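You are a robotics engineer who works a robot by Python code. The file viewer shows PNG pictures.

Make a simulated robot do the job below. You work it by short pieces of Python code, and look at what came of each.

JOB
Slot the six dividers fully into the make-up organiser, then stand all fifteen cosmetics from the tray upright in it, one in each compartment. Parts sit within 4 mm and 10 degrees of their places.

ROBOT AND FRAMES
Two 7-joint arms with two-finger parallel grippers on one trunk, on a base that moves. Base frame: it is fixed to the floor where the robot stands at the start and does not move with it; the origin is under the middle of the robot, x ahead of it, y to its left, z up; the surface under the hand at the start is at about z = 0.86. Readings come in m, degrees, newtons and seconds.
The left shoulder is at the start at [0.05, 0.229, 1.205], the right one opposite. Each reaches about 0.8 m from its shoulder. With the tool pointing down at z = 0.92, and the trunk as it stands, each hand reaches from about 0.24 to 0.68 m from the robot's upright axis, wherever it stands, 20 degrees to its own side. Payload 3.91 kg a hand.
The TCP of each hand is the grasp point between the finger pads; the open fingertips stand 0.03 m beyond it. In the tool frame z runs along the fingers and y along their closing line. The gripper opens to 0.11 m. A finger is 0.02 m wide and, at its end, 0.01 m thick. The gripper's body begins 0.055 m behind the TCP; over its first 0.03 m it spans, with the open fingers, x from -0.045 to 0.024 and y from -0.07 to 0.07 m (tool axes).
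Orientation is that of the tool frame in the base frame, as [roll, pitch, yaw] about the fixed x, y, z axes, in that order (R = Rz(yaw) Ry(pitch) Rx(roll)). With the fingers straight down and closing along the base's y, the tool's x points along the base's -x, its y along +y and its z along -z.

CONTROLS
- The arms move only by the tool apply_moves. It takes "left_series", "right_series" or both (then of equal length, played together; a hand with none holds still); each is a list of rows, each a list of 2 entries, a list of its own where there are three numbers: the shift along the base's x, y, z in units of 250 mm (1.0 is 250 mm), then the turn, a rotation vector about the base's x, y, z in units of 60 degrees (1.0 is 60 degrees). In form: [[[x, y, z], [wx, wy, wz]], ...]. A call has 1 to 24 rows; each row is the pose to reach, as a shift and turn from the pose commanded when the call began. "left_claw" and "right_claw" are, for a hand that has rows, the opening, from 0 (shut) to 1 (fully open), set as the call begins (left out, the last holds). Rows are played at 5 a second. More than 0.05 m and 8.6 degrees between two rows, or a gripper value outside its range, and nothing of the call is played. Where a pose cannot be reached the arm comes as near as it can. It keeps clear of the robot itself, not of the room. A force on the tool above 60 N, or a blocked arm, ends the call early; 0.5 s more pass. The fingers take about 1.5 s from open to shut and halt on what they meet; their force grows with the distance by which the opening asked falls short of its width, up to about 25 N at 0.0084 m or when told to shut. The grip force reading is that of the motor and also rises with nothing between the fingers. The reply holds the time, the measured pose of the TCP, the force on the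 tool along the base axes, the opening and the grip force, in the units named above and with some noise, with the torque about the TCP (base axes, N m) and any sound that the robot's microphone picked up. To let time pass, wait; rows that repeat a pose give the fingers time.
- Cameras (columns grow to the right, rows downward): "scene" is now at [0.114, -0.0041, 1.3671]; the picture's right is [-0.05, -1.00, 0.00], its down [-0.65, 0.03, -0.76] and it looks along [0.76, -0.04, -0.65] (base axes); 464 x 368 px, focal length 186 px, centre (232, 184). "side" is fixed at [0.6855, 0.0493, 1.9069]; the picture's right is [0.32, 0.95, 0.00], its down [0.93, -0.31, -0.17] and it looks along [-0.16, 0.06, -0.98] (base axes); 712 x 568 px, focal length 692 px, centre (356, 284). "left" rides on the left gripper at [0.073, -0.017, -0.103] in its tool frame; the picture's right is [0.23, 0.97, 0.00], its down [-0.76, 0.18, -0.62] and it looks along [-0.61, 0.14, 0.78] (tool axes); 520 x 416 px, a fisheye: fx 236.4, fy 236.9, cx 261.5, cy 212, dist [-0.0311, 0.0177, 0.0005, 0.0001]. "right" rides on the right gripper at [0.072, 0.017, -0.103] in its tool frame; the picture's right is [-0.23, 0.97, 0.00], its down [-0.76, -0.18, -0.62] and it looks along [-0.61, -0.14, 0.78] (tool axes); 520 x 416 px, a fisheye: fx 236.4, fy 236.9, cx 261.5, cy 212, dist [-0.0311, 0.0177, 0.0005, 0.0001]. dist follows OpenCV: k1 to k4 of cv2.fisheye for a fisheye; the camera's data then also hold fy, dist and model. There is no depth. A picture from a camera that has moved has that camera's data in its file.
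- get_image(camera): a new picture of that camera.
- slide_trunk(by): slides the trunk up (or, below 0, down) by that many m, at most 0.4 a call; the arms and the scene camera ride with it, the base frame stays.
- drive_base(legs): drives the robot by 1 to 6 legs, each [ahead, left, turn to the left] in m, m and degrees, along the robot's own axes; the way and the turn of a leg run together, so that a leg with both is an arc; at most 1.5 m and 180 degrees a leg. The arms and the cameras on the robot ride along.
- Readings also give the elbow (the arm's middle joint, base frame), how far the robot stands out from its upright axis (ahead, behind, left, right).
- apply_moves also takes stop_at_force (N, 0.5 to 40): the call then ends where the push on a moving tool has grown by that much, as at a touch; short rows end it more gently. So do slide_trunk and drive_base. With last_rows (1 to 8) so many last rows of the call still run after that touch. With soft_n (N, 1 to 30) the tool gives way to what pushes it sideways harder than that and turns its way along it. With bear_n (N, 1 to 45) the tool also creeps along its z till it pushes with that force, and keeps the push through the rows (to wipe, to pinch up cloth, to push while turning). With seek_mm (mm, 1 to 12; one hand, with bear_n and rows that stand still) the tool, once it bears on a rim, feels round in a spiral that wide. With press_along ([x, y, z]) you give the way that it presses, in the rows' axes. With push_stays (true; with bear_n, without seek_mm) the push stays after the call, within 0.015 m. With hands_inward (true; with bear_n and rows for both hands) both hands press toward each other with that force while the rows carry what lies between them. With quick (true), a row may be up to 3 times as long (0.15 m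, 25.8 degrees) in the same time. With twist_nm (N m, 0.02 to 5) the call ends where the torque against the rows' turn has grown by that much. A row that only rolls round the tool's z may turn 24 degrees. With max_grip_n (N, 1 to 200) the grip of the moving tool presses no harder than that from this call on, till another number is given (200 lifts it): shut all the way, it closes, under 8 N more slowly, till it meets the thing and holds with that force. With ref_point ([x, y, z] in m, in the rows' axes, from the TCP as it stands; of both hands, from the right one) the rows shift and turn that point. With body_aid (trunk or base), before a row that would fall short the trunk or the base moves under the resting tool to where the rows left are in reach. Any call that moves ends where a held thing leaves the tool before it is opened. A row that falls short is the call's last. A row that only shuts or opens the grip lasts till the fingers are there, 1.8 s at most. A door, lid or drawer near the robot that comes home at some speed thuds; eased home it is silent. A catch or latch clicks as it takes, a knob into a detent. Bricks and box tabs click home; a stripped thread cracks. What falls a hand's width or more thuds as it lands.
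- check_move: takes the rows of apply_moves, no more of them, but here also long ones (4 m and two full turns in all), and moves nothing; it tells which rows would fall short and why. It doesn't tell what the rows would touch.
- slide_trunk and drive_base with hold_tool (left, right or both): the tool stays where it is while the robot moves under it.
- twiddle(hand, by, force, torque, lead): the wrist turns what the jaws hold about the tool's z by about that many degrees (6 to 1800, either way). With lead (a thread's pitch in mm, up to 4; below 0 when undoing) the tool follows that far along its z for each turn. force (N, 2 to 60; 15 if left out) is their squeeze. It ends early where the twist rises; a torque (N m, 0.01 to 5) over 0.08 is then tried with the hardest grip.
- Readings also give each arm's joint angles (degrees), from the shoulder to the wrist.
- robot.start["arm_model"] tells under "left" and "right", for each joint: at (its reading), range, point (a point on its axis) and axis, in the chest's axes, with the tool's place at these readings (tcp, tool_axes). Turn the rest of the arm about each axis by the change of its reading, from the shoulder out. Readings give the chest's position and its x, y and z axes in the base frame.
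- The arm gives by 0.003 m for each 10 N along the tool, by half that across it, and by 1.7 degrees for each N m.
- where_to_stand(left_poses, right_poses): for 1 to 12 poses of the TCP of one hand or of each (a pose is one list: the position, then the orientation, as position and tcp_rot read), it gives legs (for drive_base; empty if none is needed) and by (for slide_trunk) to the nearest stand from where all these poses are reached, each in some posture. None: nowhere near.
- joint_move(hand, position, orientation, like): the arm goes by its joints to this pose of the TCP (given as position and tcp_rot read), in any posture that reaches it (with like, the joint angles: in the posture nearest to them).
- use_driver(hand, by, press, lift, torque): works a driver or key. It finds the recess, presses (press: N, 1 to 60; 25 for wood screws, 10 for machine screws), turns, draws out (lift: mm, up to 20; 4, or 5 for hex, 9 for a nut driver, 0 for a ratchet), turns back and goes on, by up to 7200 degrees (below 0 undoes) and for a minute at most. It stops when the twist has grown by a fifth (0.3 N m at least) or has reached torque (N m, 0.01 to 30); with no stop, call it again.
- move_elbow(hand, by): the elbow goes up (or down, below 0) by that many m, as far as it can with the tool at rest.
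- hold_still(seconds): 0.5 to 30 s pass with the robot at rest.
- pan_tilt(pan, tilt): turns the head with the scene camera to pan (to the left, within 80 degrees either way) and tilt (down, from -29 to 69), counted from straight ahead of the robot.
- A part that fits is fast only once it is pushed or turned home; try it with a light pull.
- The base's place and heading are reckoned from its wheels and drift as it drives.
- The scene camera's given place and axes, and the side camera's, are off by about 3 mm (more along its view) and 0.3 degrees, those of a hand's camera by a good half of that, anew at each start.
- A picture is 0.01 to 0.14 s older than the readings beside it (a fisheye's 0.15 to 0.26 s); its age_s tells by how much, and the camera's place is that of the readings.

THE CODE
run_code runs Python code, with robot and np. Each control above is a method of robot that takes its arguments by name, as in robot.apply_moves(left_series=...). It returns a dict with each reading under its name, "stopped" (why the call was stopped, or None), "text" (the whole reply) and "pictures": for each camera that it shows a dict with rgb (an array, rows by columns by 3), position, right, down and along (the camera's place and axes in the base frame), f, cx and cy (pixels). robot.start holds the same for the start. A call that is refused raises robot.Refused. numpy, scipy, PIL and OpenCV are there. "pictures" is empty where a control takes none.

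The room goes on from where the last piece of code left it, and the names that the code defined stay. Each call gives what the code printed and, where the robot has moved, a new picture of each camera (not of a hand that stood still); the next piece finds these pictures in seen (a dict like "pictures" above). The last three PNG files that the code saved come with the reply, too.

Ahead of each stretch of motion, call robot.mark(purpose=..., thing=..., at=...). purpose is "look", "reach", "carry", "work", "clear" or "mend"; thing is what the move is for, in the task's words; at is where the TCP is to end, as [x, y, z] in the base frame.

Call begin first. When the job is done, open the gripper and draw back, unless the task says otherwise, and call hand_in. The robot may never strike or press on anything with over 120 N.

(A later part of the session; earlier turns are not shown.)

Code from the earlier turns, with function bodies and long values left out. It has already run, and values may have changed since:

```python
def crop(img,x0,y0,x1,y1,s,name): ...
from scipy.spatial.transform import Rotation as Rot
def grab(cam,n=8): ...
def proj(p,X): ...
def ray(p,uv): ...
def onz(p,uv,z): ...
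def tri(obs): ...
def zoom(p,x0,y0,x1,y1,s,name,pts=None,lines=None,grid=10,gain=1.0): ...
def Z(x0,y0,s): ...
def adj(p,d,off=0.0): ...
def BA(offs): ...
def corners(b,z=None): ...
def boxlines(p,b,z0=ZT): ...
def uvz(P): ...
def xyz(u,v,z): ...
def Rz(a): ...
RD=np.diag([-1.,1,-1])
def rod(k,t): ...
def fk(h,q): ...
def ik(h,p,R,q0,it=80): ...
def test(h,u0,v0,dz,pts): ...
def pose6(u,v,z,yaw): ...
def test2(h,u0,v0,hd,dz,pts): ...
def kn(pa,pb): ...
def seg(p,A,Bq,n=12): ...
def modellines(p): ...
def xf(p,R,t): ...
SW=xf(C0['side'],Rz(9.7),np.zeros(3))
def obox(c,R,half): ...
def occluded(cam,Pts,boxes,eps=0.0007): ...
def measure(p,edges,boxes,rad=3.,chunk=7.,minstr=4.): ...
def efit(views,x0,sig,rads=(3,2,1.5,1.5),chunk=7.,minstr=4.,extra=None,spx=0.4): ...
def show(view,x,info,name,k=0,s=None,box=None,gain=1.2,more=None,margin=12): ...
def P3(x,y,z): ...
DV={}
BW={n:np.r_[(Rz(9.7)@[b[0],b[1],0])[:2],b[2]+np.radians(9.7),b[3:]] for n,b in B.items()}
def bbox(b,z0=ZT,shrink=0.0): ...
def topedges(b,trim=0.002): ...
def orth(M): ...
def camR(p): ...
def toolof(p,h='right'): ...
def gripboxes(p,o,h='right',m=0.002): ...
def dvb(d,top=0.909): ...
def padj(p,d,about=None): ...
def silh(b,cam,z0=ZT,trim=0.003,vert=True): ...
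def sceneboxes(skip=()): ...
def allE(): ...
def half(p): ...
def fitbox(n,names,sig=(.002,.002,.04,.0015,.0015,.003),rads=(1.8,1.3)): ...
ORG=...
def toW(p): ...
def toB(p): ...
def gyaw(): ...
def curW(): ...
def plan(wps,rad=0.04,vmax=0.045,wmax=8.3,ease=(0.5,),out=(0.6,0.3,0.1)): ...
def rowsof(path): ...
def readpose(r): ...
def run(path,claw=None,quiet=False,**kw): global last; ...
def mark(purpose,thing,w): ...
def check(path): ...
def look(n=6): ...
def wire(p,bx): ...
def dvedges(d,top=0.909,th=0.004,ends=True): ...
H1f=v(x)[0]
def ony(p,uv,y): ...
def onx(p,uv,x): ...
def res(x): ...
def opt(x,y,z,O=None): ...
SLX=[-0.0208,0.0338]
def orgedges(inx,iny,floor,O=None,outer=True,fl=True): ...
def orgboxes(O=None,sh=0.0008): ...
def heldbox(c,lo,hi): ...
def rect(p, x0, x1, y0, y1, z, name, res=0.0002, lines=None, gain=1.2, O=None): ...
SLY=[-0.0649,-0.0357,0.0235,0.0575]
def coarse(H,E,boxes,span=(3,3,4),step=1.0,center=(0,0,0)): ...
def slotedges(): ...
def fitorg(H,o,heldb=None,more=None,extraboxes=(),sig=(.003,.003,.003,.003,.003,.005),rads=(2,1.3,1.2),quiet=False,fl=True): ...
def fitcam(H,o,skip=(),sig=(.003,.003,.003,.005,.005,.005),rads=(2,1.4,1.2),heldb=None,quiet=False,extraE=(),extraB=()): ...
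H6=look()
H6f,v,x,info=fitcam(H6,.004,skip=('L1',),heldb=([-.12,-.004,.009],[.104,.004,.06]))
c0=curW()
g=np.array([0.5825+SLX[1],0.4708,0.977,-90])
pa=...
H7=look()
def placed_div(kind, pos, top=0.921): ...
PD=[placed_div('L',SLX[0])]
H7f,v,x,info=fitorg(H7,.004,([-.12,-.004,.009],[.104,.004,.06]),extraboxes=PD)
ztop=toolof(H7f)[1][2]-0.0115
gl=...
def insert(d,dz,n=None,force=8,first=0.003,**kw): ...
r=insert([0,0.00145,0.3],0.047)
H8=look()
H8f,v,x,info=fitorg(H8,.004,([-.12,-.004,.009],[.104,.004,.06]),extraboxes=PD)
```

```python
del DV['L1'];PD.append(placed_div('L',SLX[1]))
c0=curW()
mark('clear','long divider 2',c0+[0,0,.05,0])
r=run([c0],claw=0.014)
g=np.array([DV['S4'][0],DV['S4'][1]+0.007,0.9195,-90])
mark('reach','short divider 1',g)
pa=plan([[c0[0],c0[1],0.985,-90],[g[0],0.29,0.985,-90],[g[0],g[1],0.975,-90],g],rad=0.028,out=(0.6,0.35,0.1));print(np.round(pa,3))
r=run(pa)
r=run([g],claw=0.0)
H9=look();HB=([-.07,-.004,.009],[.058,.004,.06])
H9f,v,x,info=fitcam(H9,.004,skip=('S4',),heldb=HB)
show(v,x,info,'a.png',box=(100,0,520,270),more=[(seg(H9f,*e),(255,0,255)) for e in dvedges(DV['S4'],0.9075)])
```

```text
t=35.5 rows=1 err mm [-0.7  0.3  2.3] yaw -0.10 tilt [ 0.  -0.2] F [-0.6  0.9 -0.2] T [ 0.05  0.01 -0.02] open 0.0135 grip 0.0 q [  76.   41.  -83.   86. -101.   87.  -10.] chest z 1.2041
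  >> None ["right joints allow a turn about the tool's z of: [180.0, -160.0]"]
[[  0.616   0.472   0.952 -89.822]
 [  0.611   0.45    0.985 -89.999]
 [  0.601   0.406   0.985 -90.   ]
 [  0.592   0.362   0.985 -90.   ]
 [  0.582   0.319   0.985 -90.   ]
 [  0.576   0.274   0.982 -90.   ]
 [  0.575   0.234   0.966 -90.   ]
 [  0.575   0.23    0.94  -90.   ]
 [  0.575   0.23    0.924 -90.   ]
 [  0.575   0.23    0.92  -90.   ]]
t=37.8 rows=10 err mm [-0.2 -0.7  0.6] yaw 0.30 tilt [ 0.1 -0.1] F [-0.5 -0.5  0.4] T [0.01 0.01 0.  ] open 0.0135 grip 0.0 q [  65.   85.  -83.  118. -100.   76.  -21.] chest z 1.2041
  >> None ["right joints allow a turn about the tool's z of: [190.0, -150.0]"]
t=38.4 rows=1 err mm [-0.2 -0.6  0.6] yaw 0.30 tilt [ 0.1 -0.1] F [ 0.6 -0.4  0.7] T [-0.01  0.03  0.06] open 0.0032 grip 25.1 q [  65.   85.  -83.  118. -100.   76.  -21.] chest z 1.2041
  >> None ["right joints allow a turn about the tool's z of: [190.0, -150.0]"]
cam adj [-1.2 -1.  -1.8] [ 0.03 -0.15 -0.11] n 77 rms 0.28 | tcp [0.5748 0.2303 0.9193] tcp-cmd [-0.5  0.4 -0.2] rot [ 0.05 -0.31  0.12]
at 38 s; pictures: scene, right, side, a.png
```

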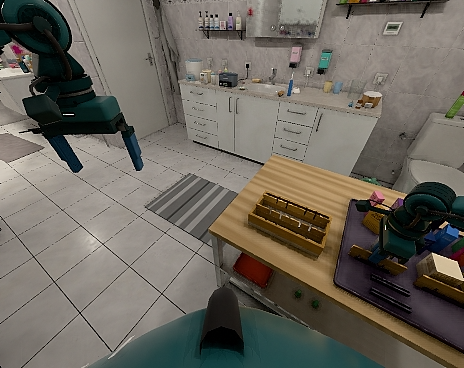

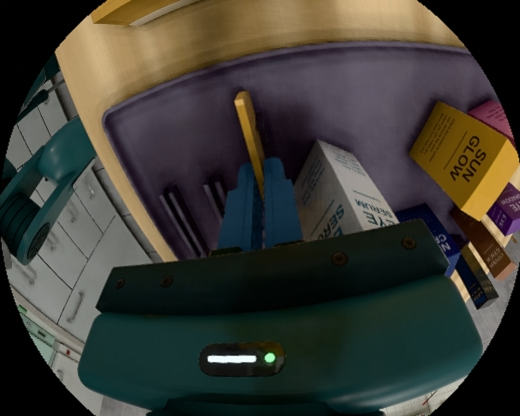

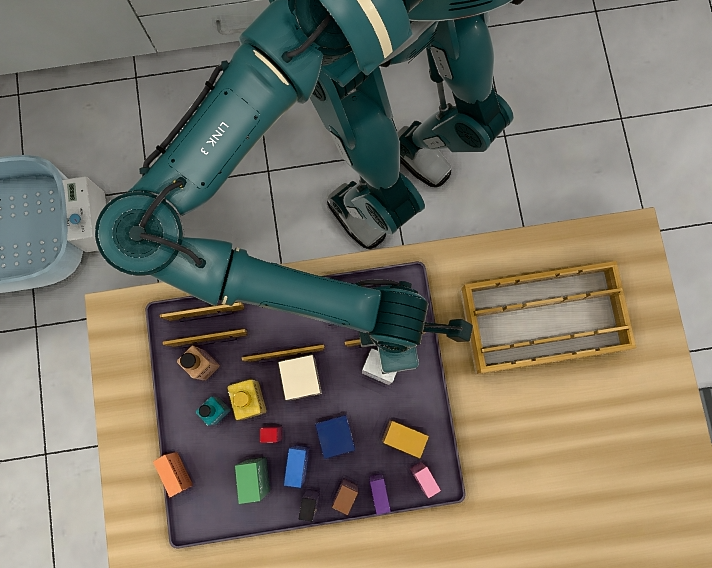

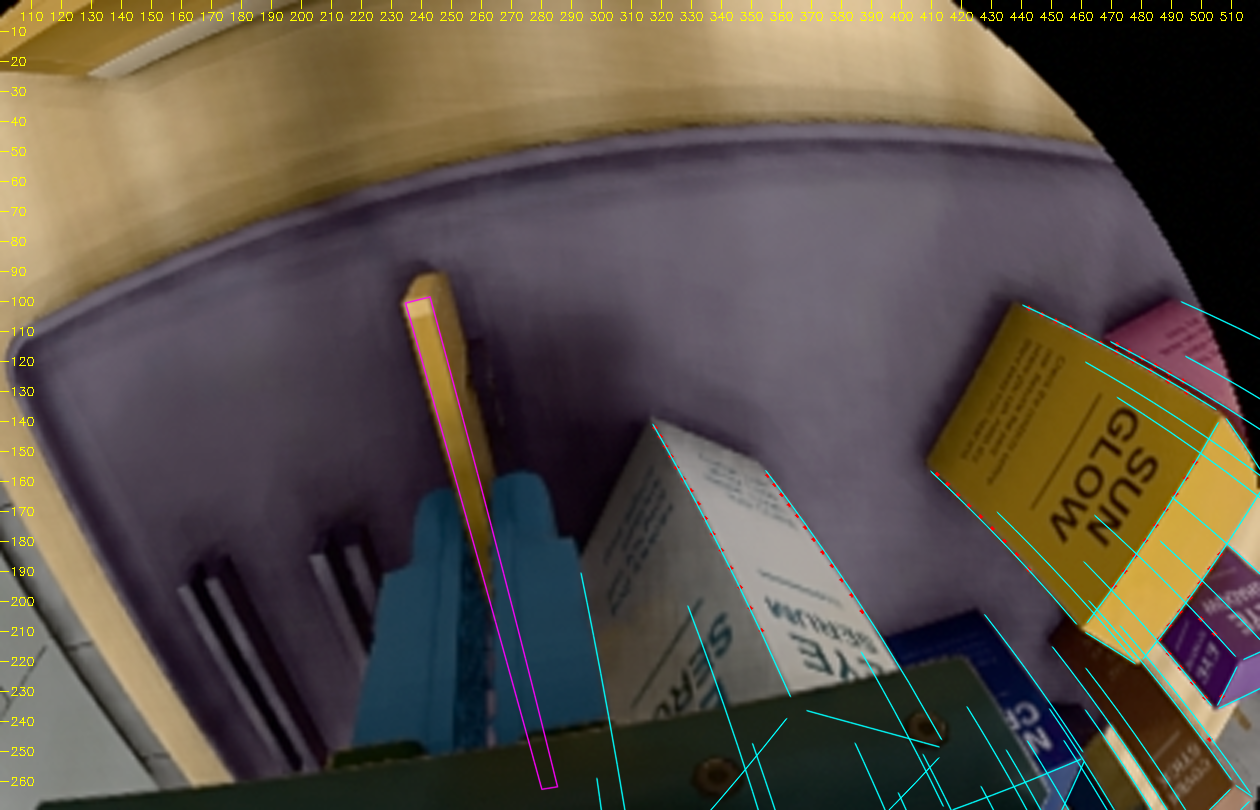

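```python
del DV['S4']
def hover_short(k,offs,yaw,label,via_y=0.0):
    global Hh,Hf
    c0=curW();t=opt(offs,SLY[k],0.983);g=np.r_[t,yaw+np.degrees(ORG[2])]
    mark('carry',label,np.r_[g[:2],0.932])
    wp=[[c0[0],c0[1],0.995,c0[3]]]
    if via_y: wp.append([c0[0]-.0,via_y,0.997,c0[3]+0.25*(g[3]-c0[3])])
    wp+=[[g[0],g[1],1.002,g[3]],g]
    pa=plan(wp,rad=0.035,ease=(0.4,),out=(0.6,0.25,0.04));print(np.round(pa,3))
    run(pa)
    return meas_short(k,offs,yaw)
def meas_short(k,offs,yaw):
    global Hh,Hf
    sg=1 if abs(yaw)>90 else -1
    hb=([-.0605-sg*offs,-.004,.009],[.0605-sg*offs,.004,.06])
    Hh=look();Hf,v,x,info=fitorg(Hh,.004,hb,extraboxes=PD)
    show(v,x,info,'a.png')
    Rt,tt=toolof(Hf);zt=tt[2]-0.0115
    gl=[[[-.065,y+s*.002],[.065,y+s*.002]] for y in SLY for s in(-1,1)]+[[[s*xx,-.11],[s*xx,.11]] for xx in(.05675,.05975) for s in(-1,1)]
    y=SLY[k];xr=(0.0,.068) if sg>0 else (-.068,0.0)
    rect(Hf,*xr,y-.015,y+.015,zt,'b.png',res=0.00008,lines=gl)
    rect(Hf,-.068,.068,y-.04,y+.04,0.921,'c.png',res=0.00014,lines=gl)
hover_short(3,0.007,-180,'short divider 1')
```

```text
[[   0.575    0.23     0.937  -90.   ]
 [   0.576    0.235    0.981  -91.469]
 [   0.577    0.261    0.996  -99.646]
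 [   0.578    0.288    0.996 -107.869]
 [   0.579    0.314    0.997 -116.093]
 [   0.581    0.341    0.998 -124.317]
 [   0.582    0.367    0.998 -132.541]
 [   0.583    0.394    0.999 -140.764]
 [   0.585    0.42     1.    -148.988]
 [   0.586    0.447    1.    -157.212]
 [   0.587    0.474    1.001 -165.435]
 [   0.588    0.5      1.    -173.659]
 [   0.589    0.516    0.994 -178.593]
 [   0.589    0.52     0.985 -179.938]
 [   0.589    0.52     0.983 -179.952]]
t=41.8 rows=15 err mm [ 0.3 -1.1 -0.5] yaw 0.45 tilt [0. 0.] F [ 0.   0.3 -0.1] T [-0.02 -0.03 -0.01] open 0.0028 grip 25.1 q [  79.   33.  -80.   85. -100.   94.   85.] chest z 1.2048
  >> None ["right joints allow a turn about the tool's z of: [90.0, -250.0]"]
cam adj [-0.3 -0.3 -2.8] [-0.08  0.08  0.11] n 207 rms 0.24 | tcp [0.5902 0.5198 0.983 ] tcp-cmd [ 0.8 -0.6  0. ] rot [-0.28 -0.12  0.42]
at 42 s; pictures: scene, right, side, a.png, b.png, c.png
```

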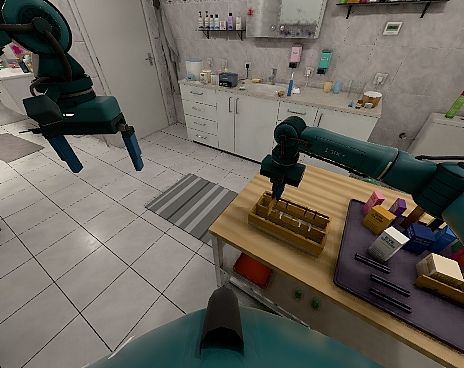

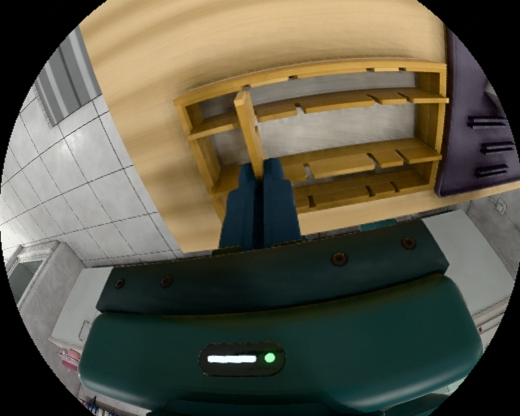

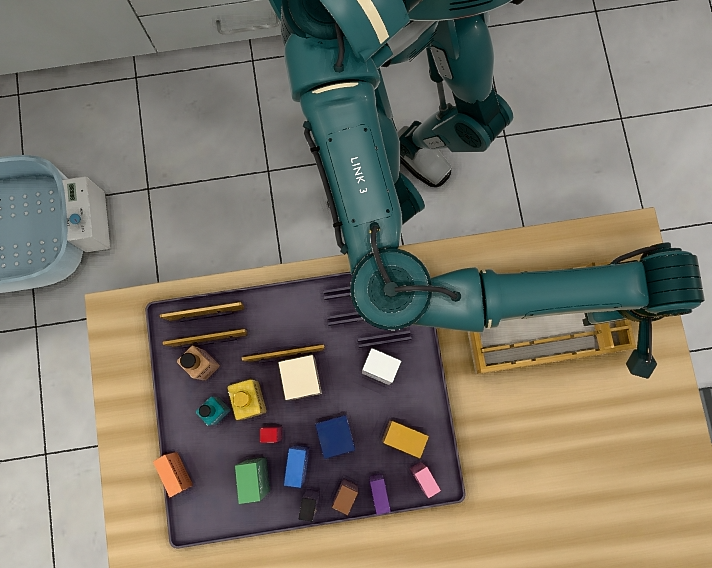

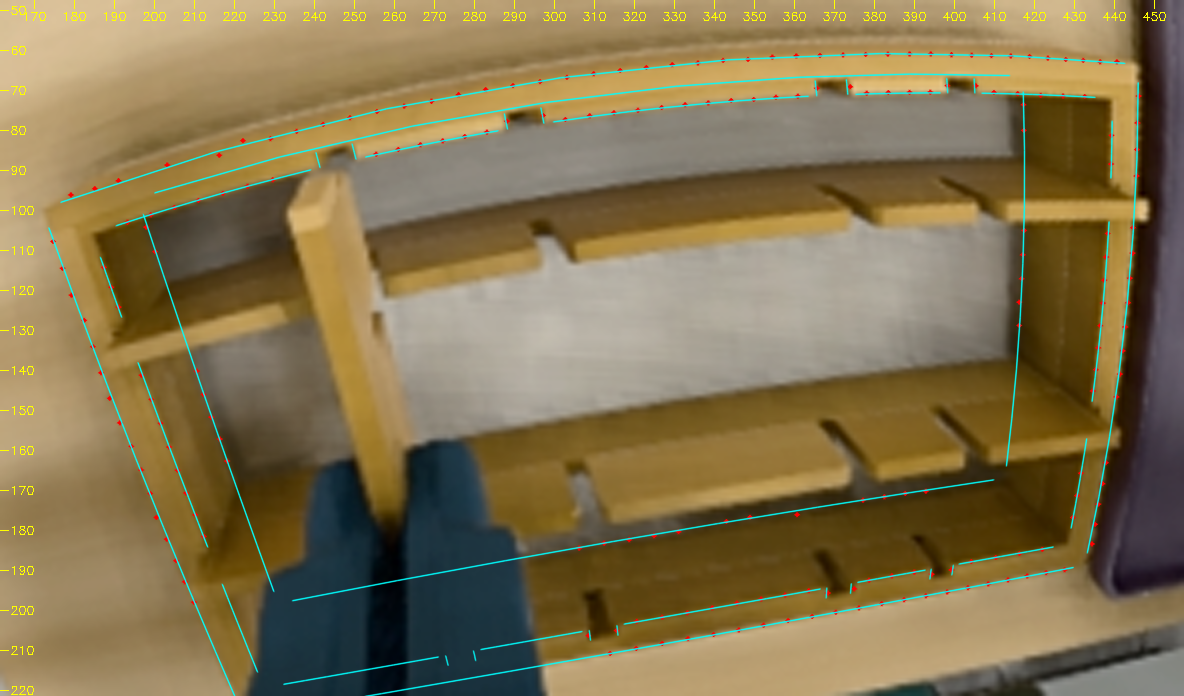

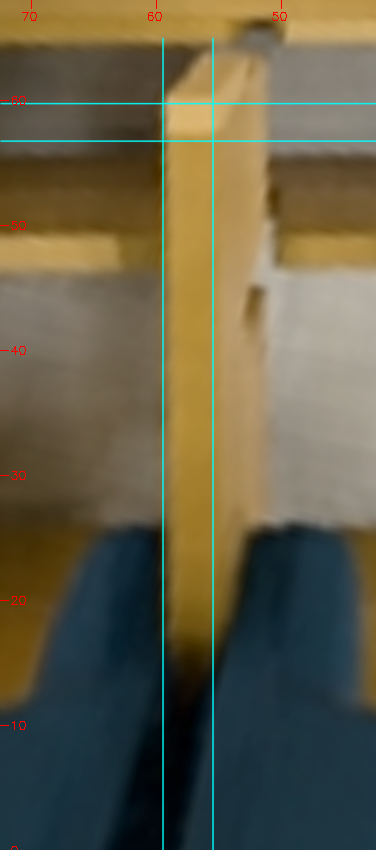

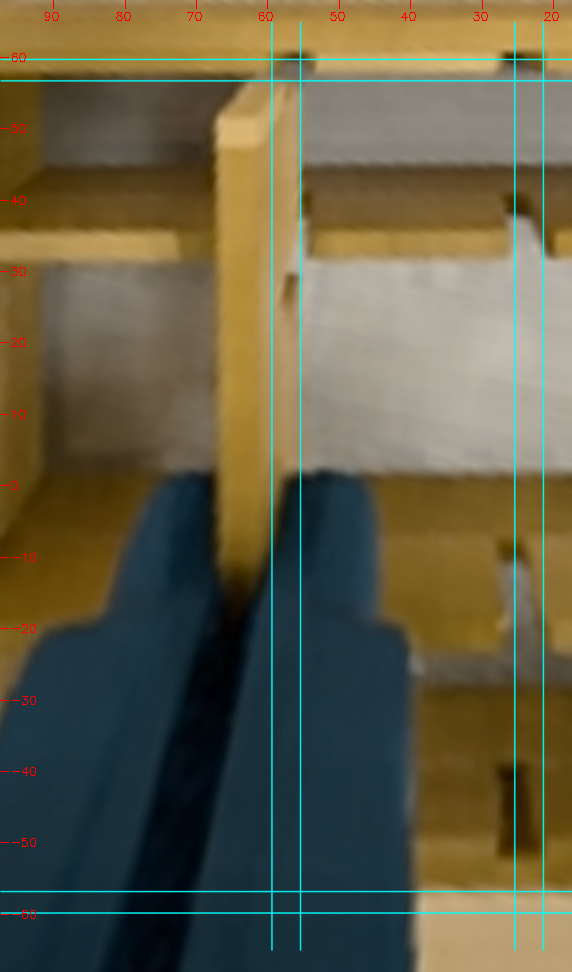

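```python
r=insert([-0.0007,0.0006,-0.4],0.0535,first=0.002)
print(toW(r['right_position']),curW())
H=look();zoom(H,140,30,480,260,4,'a.png',gain=1.2,grid=20)
```

```text
t=44.5 rows=12 err mm [ 0.8 -1.3  2.8] yaw 0.25 tilt [ 0.1 -0.2] F [-0.2 -1.4  6.9] T [-0.05  0.11  0.04] open 0.0028 grip 24.7 q [  74.   32.  -82.   83. -103.   88.   85.] chest z 1.2059
  >> None ["right joints allow a turn about the tool's z of: [90.0, -250.0]"]
[0.589509   0.51982117 0.9323    ] [   0.5887548     0.52107631    0.9295     -180.35192473]
at 45 s; pictures: scene, right, side, a.png
```

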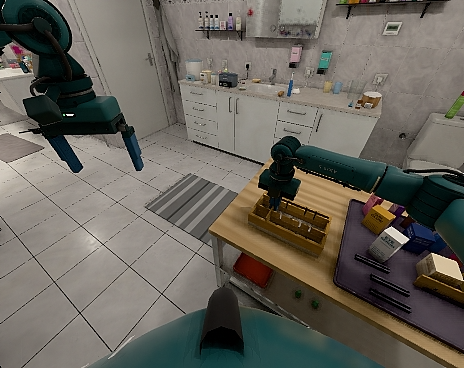

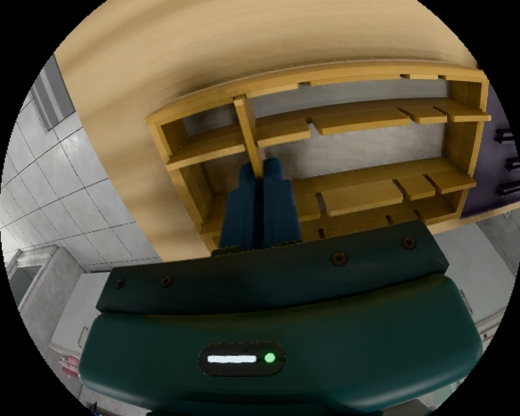

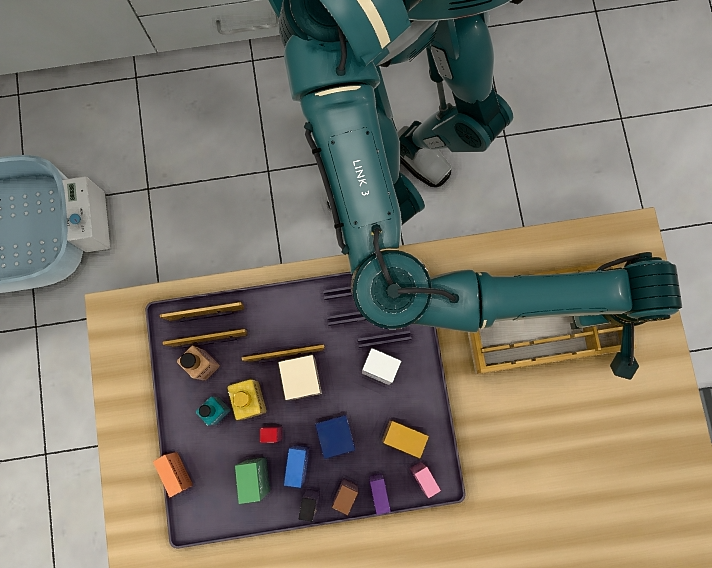

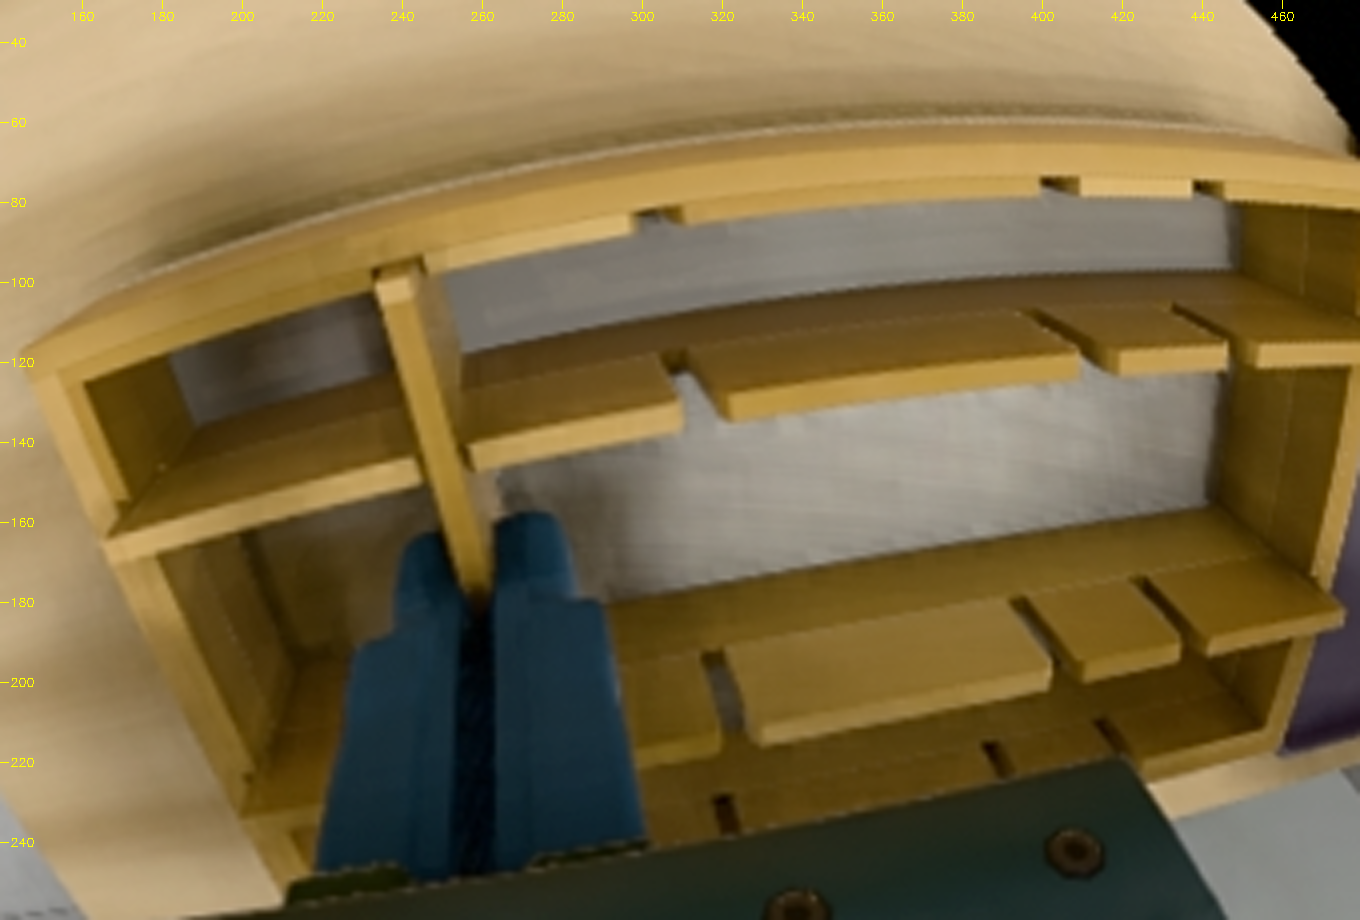

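```python
PD.append(placed_div('S',SLY[3]))
c0=curW()
mark('clear','short divider 1',c0+[0,0,.05,0])
r=run([c0],claw=0.012)
g=np.array([DV['S3'][0],DV['S3'][1]-0.0195,0.965,-90])
mark('reach','short divider 2',np.r_[g[:2],0.9195])
pa=plan([[c0[0],c0[1],1.0,c0[3]],[0.568,0.18,1.005,-100],[g[0],g[1],1.0,-90],g],rad=0.035,out=(0.6,0.3,0.05));print(np.round(pa,3))
r=run(pa)
H=look();Hf,v,x,info=fitcam(H,.012)
show(v,x,info,'a.png',box=(100,0,520,270))
```

```text
t=45.5 rows=1 err mm [ 1.  -1.1  2.8] yaw 0.25 tilt [-0.  -0.2] F [-1.   0.3  1.2] T [ 0.   -0.01  0.02] open 0.0118 grip 0.0 q [  75.   32.  -82.   83. -103.   89.   85.] chest z 1.206
  >> None ["right joints allow a turn about the tool's z of: [90.0, -250.0]"]
[[ 5.89000e-01  5.21000e-01  9.51000e-01 -1.80352e+02]
 [ 5.88000e-01  5.11000e-01  9.92000e-01 -1.78037e+02]
 [ 5.86000e-01  4.77000e-01  1.00100e+00 -1.69988e+02]
 [ 5.84000e-01  4.43000e-01  1.00100e+00 -1.61932e+02]
 [ 5.82000e-01  4.09000e-01  1.00200e+00 -1.53876e+02]
 [ 5.80000e-01  3.74000e-01  1.00200e+00 -1.45819e+02]
 [ 5.78000e-01  3.40000e-01  1.00300e+00 -1.37763e+02]
 [ 5.76000e-01  3.06000e-01  1.00300e+00 -1.29707e+02]
 [ 5.74000e-01  2.72000e-01  1.00400e+00 -1.21651e+02]
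 [ 5.72000e-01  2.38000e-01  1.00400e+00 -1.13595e+02]
 [ 5.70000e-01  2.03000e-01  1.00500e+00 -1.05538e+02]
 [ 5.69000e-01  1.60000e-01  1.00400e+00 -9.86450e+01]
 [ 5.71000e-01  1.16000e-01  1.00200e+00 -9.49430e+01]
 [ 5.74000e-01  7.30000e-02  9.98000e-01 -9.15110e+01]
 [ 5.75000e-01  5.60000e-02  9.80000e-01 -9.01430e+01]
 [ 5.75000e-01  5.40000e-02  9.67000e-01 -9.00010e+01]
 [ 5.75000e-01  5.40000e-02  9.65000e-01 -9.00000e+01]]
t=49.2 rows=17 err mm [-0.2 -0.7 -1. ] yaw -0.10 tilt [-0.1 -0.1] F [ 0.5 -0.7  0.2] T [0.   0.   0.02] open 0.0118 grip 0.0 q [ 70. 113. -86. 114. -89.  74. -54.] chest z 1.2019
  >> None ["right joints allow a turn about the tool's z of: [220.0, -110.0]"]
cam adj [-1.3 -1.8  1.2] [ 0.09 -0.14  0.14] n 268 rms 0.31 | tcp [0.5754 0.0532 0.9679] tcp-cmd [ 0.5 -0.7  2.9] rot [ 0.19 -0.1   0.1 ]
at 49 s; pictures: scene, right, side, a.png
```

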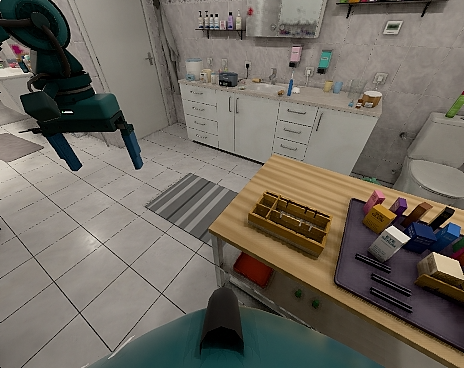

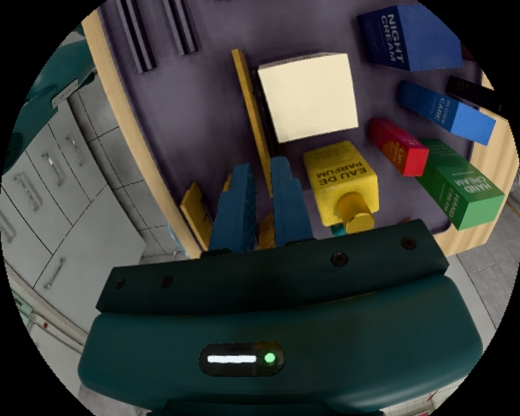

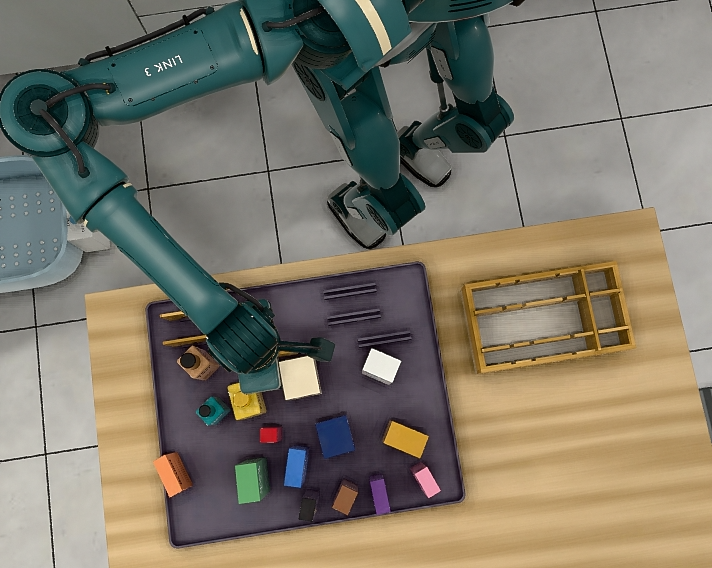

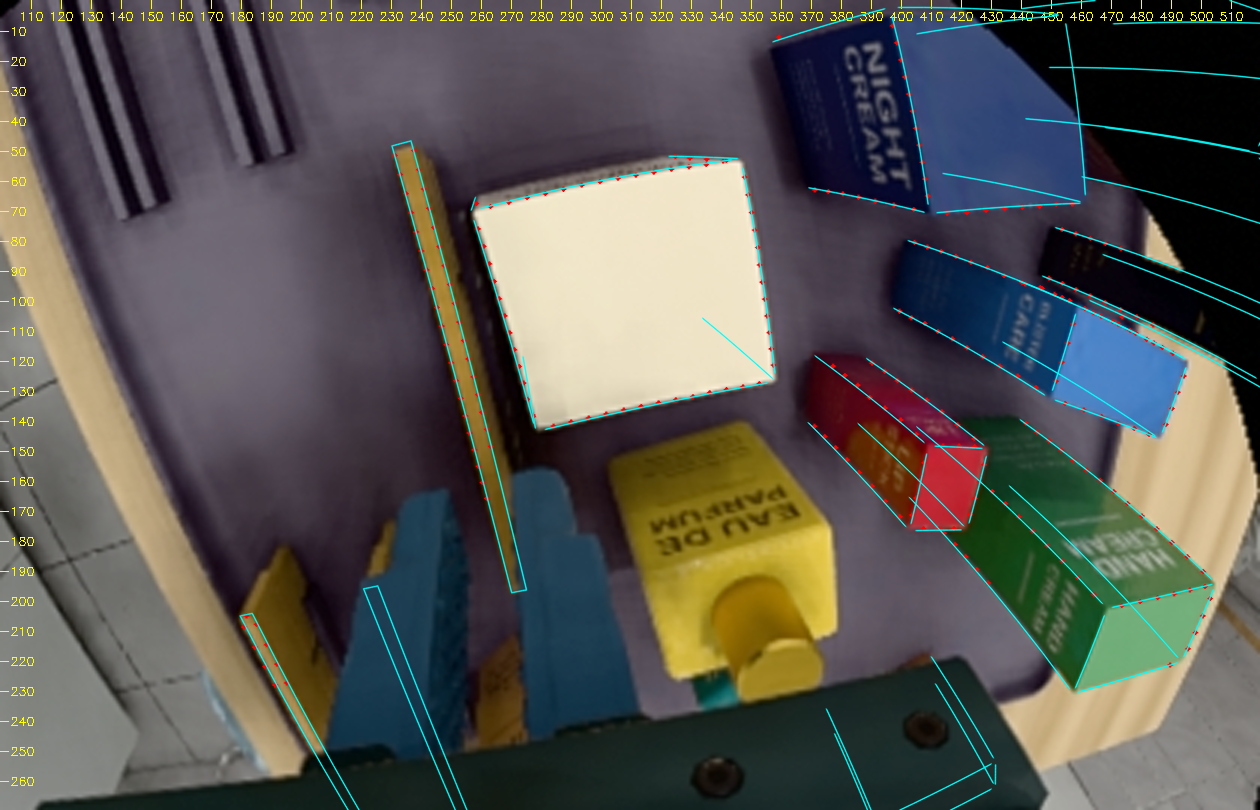

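```python
VIEWS=[(H1f,.022),(Hf,.012)]
g=np.array([DV['S3'][0]-.0004,DV['S3'][1]-0.0195+.0003,0.9200,-90])
r=run(plan([g],vmax=0.018,out=(0.6,0.2)))
assert not r['stopped'] and np.linalg.norm(r['right_wrist_force'])<3
r=run([g],claw=0.0)
assert 0.002<r['right_opening']<0.0045
H=look();H10f,v,x,info=fitcam(H,.004,skip=('S3',),heldb=([-.045,-.004,.009],[.082,.004,.06]))
del DV['S3']
c0=curW();k=2;offs=0.0198;yaw=0
g=np.r_[opt(offs,SLY[k],0.983),yaw+np.degrees(ORG[2])]
mark('carry','short divider 2',np.r_[g[:2],0.932])
pa=plan([[c0[0],c0[1],1.0,-90],[0.555,0.17,1.03,-78],[0.58,0.36,1.02,-30],[g[0],g[1],1.005,g[3]],g],rad=0.035,ease=(0.4,),out=(0.6,0.25,0.04));print(np.round(pa,3));check(pa)
```

```text
t=50.6 rows=5 err mm [ 1.1  0.6 -1.6] yaw -0.10 tilt [-0.1 -0.1] F [-0.6 -0.9  0. ] T [ 0.02 -0.02  0.02] open 0.0118 grip 0.1 q [ 67. 110. -92. 112. -92.  66. -53.] chest z 1.2019
  >> None ["right joints allow a turn about the tool's z of: [220.0, -120.0]"]
t=51.2 rows=1 err mm [ 1.   0.6 -1.6] yaw -0.10 tilt [-0.1 -0.1] F [-0.6 -0.3  0. ] T [-0.04 -0.03  0.02] open 0.0031 grip 25.2 q [ 67. 110. -92. 112. -92.  66. -53.] chest z 1.2019
  >> None ["right joints allow a turn about the tool's z of: [220.0, -120.0]"]
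cam adj [ 0.4  0.9 -1.8] [ 0.08  0.24 -0.02] n 178 rms 0.29 | tcp [0.5749 0.0544 0.9209] tcp-cmd [0.4 0.2 0.9] rot [ 0.15  0.17 -0.04]
[[ 5.7500e-01  5.4000e-02  9.3700e-01 -9.0000e+01]
 [ 5.7400e-01  5.6000e-02  9.8000e-01 -8.9798e+01]
 [ 5.6900e-01  8.6000e-02  1.0080e+00 -8.6713e+01]
 [ 5.6200e-01  1.2700e-01  1.0190e+00 -8.2440e+01]
 [ 5.5800e-01  1.6900e-01  1.0270e+00 -7.6880e+01]
 [ 5.6000e-01  2.0600e-01  1.0280e+00 -6.8936e+01]
 [ 5.6400e-01  2.3700e-01  1.0260e+00 -6.0975e+01]
 [ 5.6800e-01  2.6900e-01  1.0250e+00 -5.3014e+01]
 [ 5.7200e-01  3.0000e-01  1.0230e+00 -4.5053e+01]
 [ 5.7600e-01  3.3200e-01  1.0210e+00 -3.7092e+01]
 [ 5.8100e-01  3.6400e-01  1.0190e+00 -2.9131e+01]
 [ 5.8700e-01  3.9700e-01  1.0160e+00 -2.1170e+01]
 [ 5.9200e-01  4.3100e-01  1.0120e+00 -1.3210e+01]
 [ 5.9800e-01  4.6400e-01  1.0070e+00 -5.2490e+00]
 [ 6.0200e-01  4.8300e-01  9.9500e-01 -6.6300e-01]
 [ 6.0200e-01  4.8600e-01  9.8500e-01  4.2000e-02]
 [ 6.0200e-01  4.8600e-01  9.8300e-01  4.8000e-02]]
every row is in reach
at 51 s; pictures: scene, right, side
```

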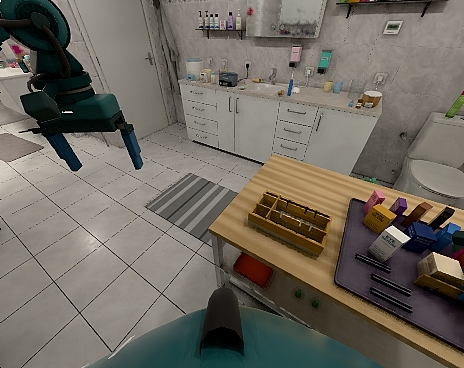

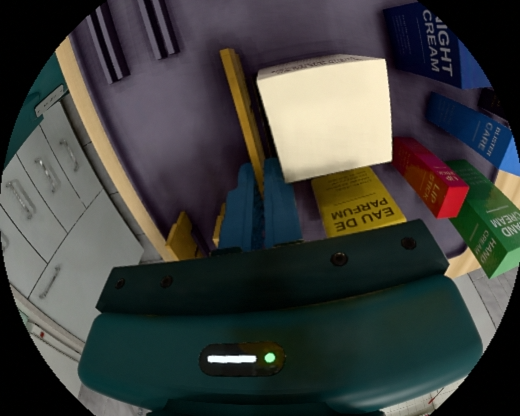

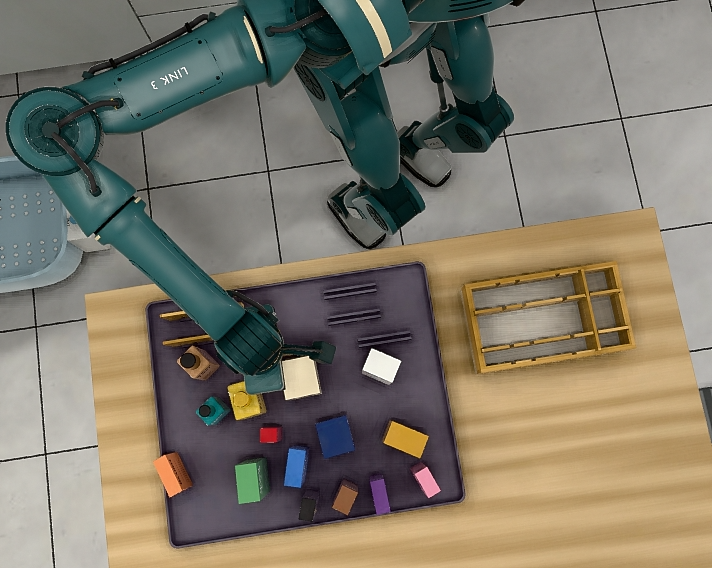

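```python
def sidenow(n=6):
    p=grab('side',n);q=dict(SW);q['rgb']=p['rgb'];q['fl']=p['fl'];return q
sn=sidenow()
zoom(sn,255,335,345,415,10,'a.png',lines=[seg(sn,*e) for e in topedges(BW['cream'],0)])
show(v,x,info,'b.png',box=(190,0,520,270))
```

```text
at 51 s; pictures: a.png, b.png
```

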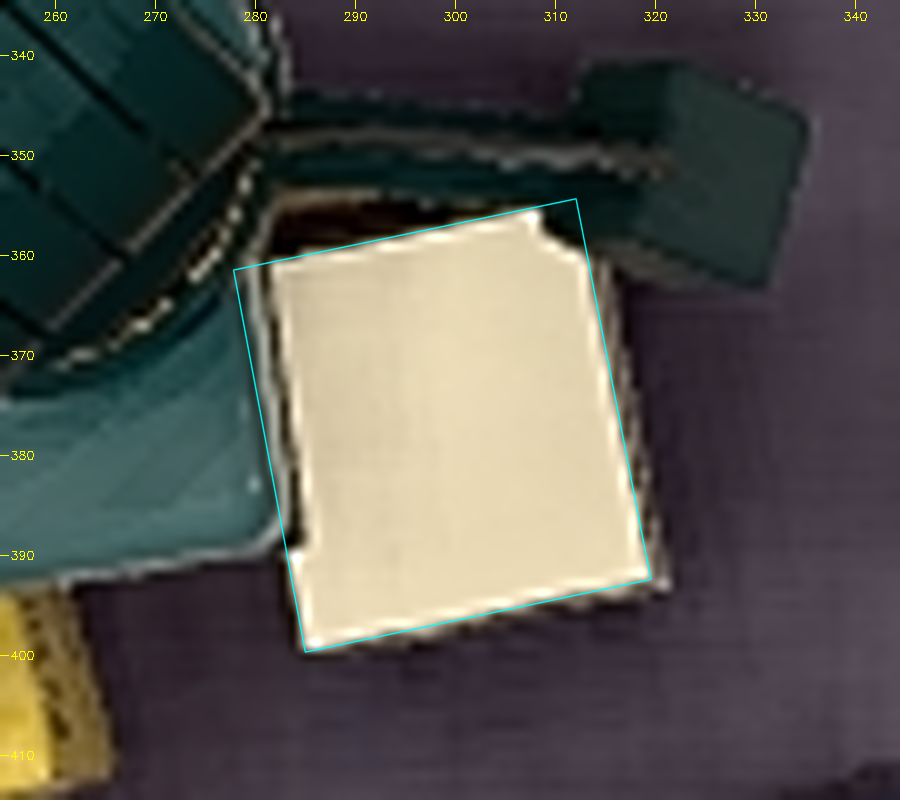

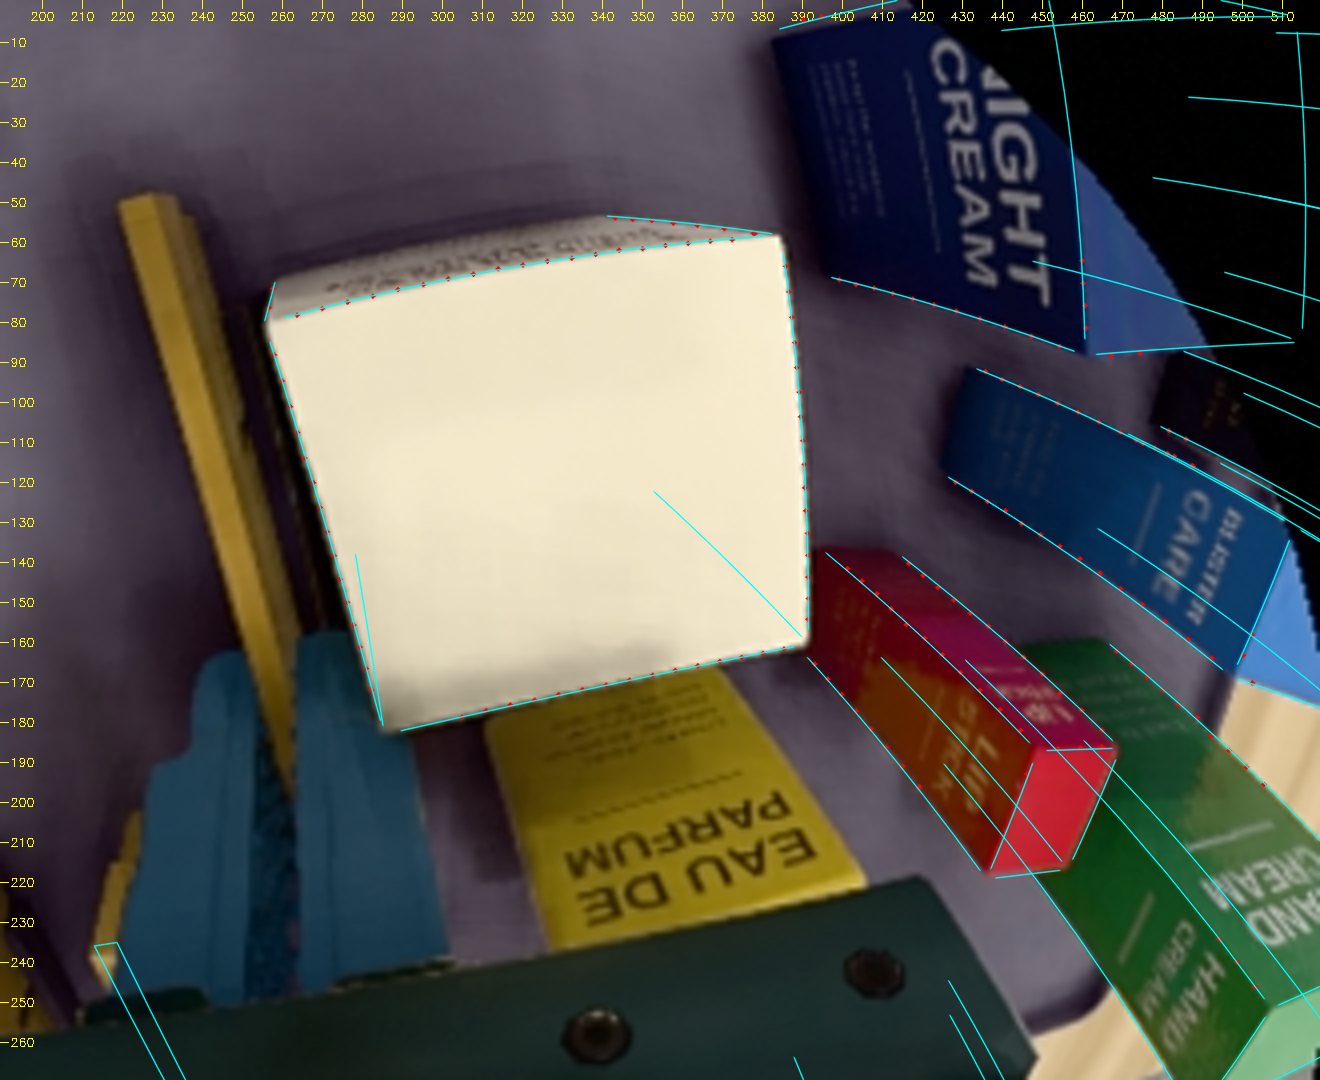

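```python
VIEWS.append((H10f,.004))
def meas_short(k,offs,yaw,ztool=0.0115):
    global Hh,Hf
    sg=1 if abs(yaw)>90 else -1
    hb=([-.0605-sg*offs,-.004,.009],[.0605-sg*offs,.004,.06])
    Hh=look();Hf,v,x,info=fitorg(Hh,.004,hb,extraboxes=PD)
    show(v,x,info,'a.png')
    # fit the held divider's top face in the organiser frame
    Rt,tt=toolof(Hf);zt=tt[2]-ztool;to=Rz(-np.degrees(ORG[2]))@(tt-P3(ORG[0],ORG[1],0))
    gl=[[[-.065,y+s*.002],[.065,y+s*.002]] for y in SLY for s in(-1,1)]+[[[s*xx,-.11],[s*xx,.11]] for xx in(.0566,.0596) for s in(-1,1)]
    y=SLY[k];xr=(offs,.068) if sg>0 else (-.068,offs)
    rect(Hf,*xr,y-.012,y+.012,zt,'b.png',res=0.00007,lines=gl)
    print('tcp in organiser frame mm',np.round(to[:2]*1e3,2),'slot y',y*1e3,'tool rot',np.round(np.degrees(Rot.from_matrix(Rt@RD.T@Rz(-yaw-np.degrees(ORG[2]))).as_rotvec()),2))
r=run(pa)
meas_short(2,0.0198,0,0.013)
```

```text
t=54.9 rows=17 err mm [ 0.3  0.1 -0.3] yaw -0.05 tilt [0.1 0.1] F [ 0.1 -0.2  0. ] T [ 0.   -0.02  0.02] open 0.0031 grip 24.5 q [  77.   39.  -77.   88. -100.   95.  -97.] chest z 1.2024
  >> None ["right joints allow a turn about the tool's z of: [270.0, -70.0]"]
cam adj [-1.9 -1.7 -1.9] [-0.14 -0.2   0.22] n 237 rms 0.32 | tcp [0.6001 0.4858 0.9842] tcp-cmd [-2.1 -0.7  1.2] rot [ 0.12 -0.1   0.03]
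tcp in organiser frame mm [17.65 22.84] slot y 23.5 tool rot [ 0.12 -0.1   0.03]
at 55 s; pictures: scene, right, side, a.png, b.png
```

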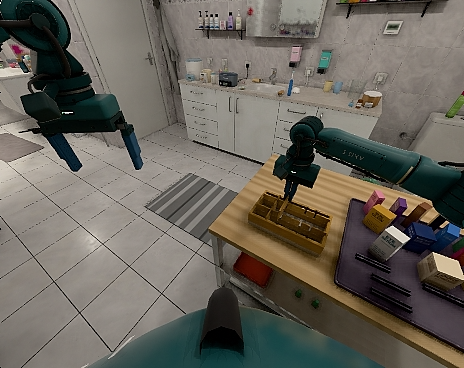

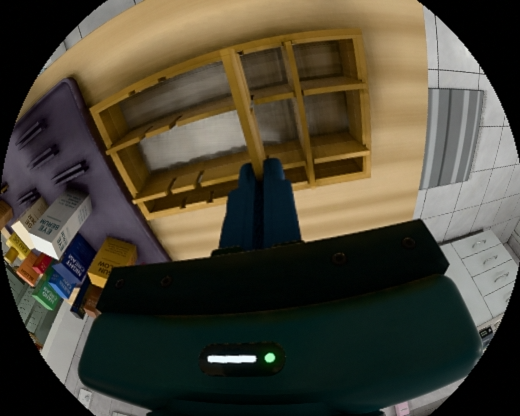

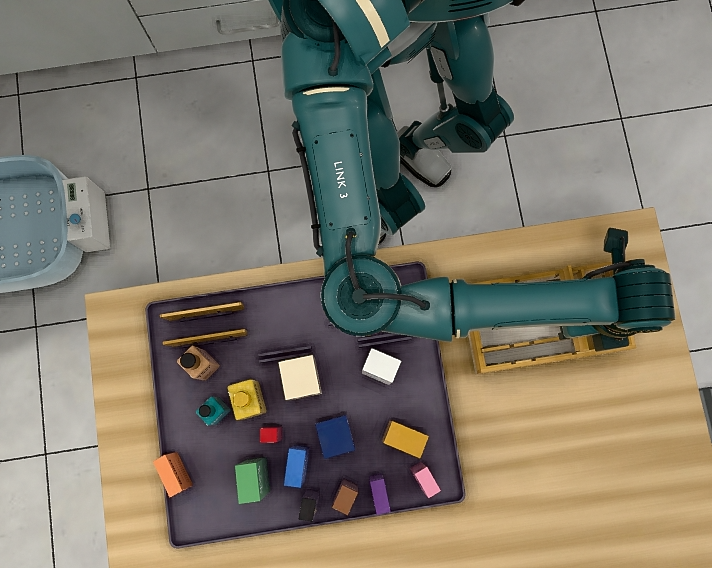

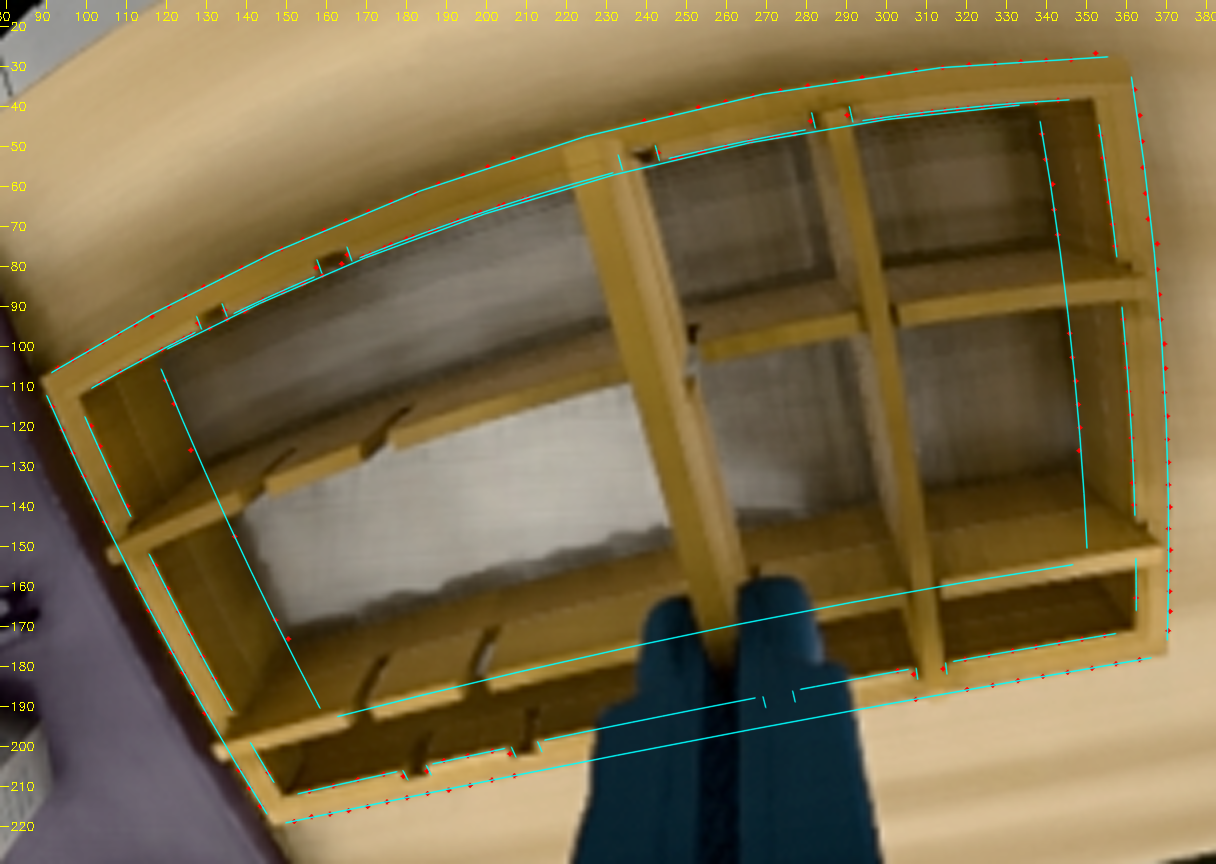

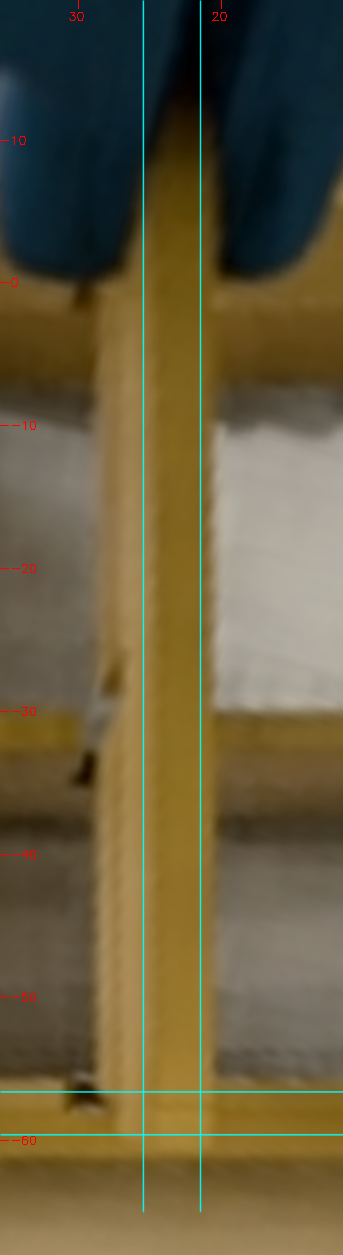

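```python
r=insert([0.0015,0.0008,0.0],0.0532,first=0.002)
print(toW(r['right_position']),curW())
H=look();zoom(H,40,0,420,260,4,'a.png',gain=1.3,grid=20)
```

```text
t=57.4 rows=12 err mm [-1.9 -0.3 21.6] yaw -0.15 tilt [ 0.1 -0.2] F [-3.3  0.3  1.4] T [ 0.02  0.06 -0.04] open 0.0031 grip 24.6 q [  74.   38.  -78.   88. -102.   92.  -97.] chest z 1.2023
  >> stopped in row 10 (right hand): the force on the tool changed by as much as was asked; the commanded pose now lies on the row's line, as far along as the tool got ["right joints allow a turn about the tool's z of: [280.0, -70.0]", "stopped in row 10 (right hand): the force on the tool changed by as much as was asked; the commanded pose now lies on the row's line, as far along as the tool got"]
[0.60192609 0.48694328 0.9514    ] [ 0.60192609  0.48694328  0.9514     -0.1       ]
at 57 s; pictures: scene, right, side, a.png
```

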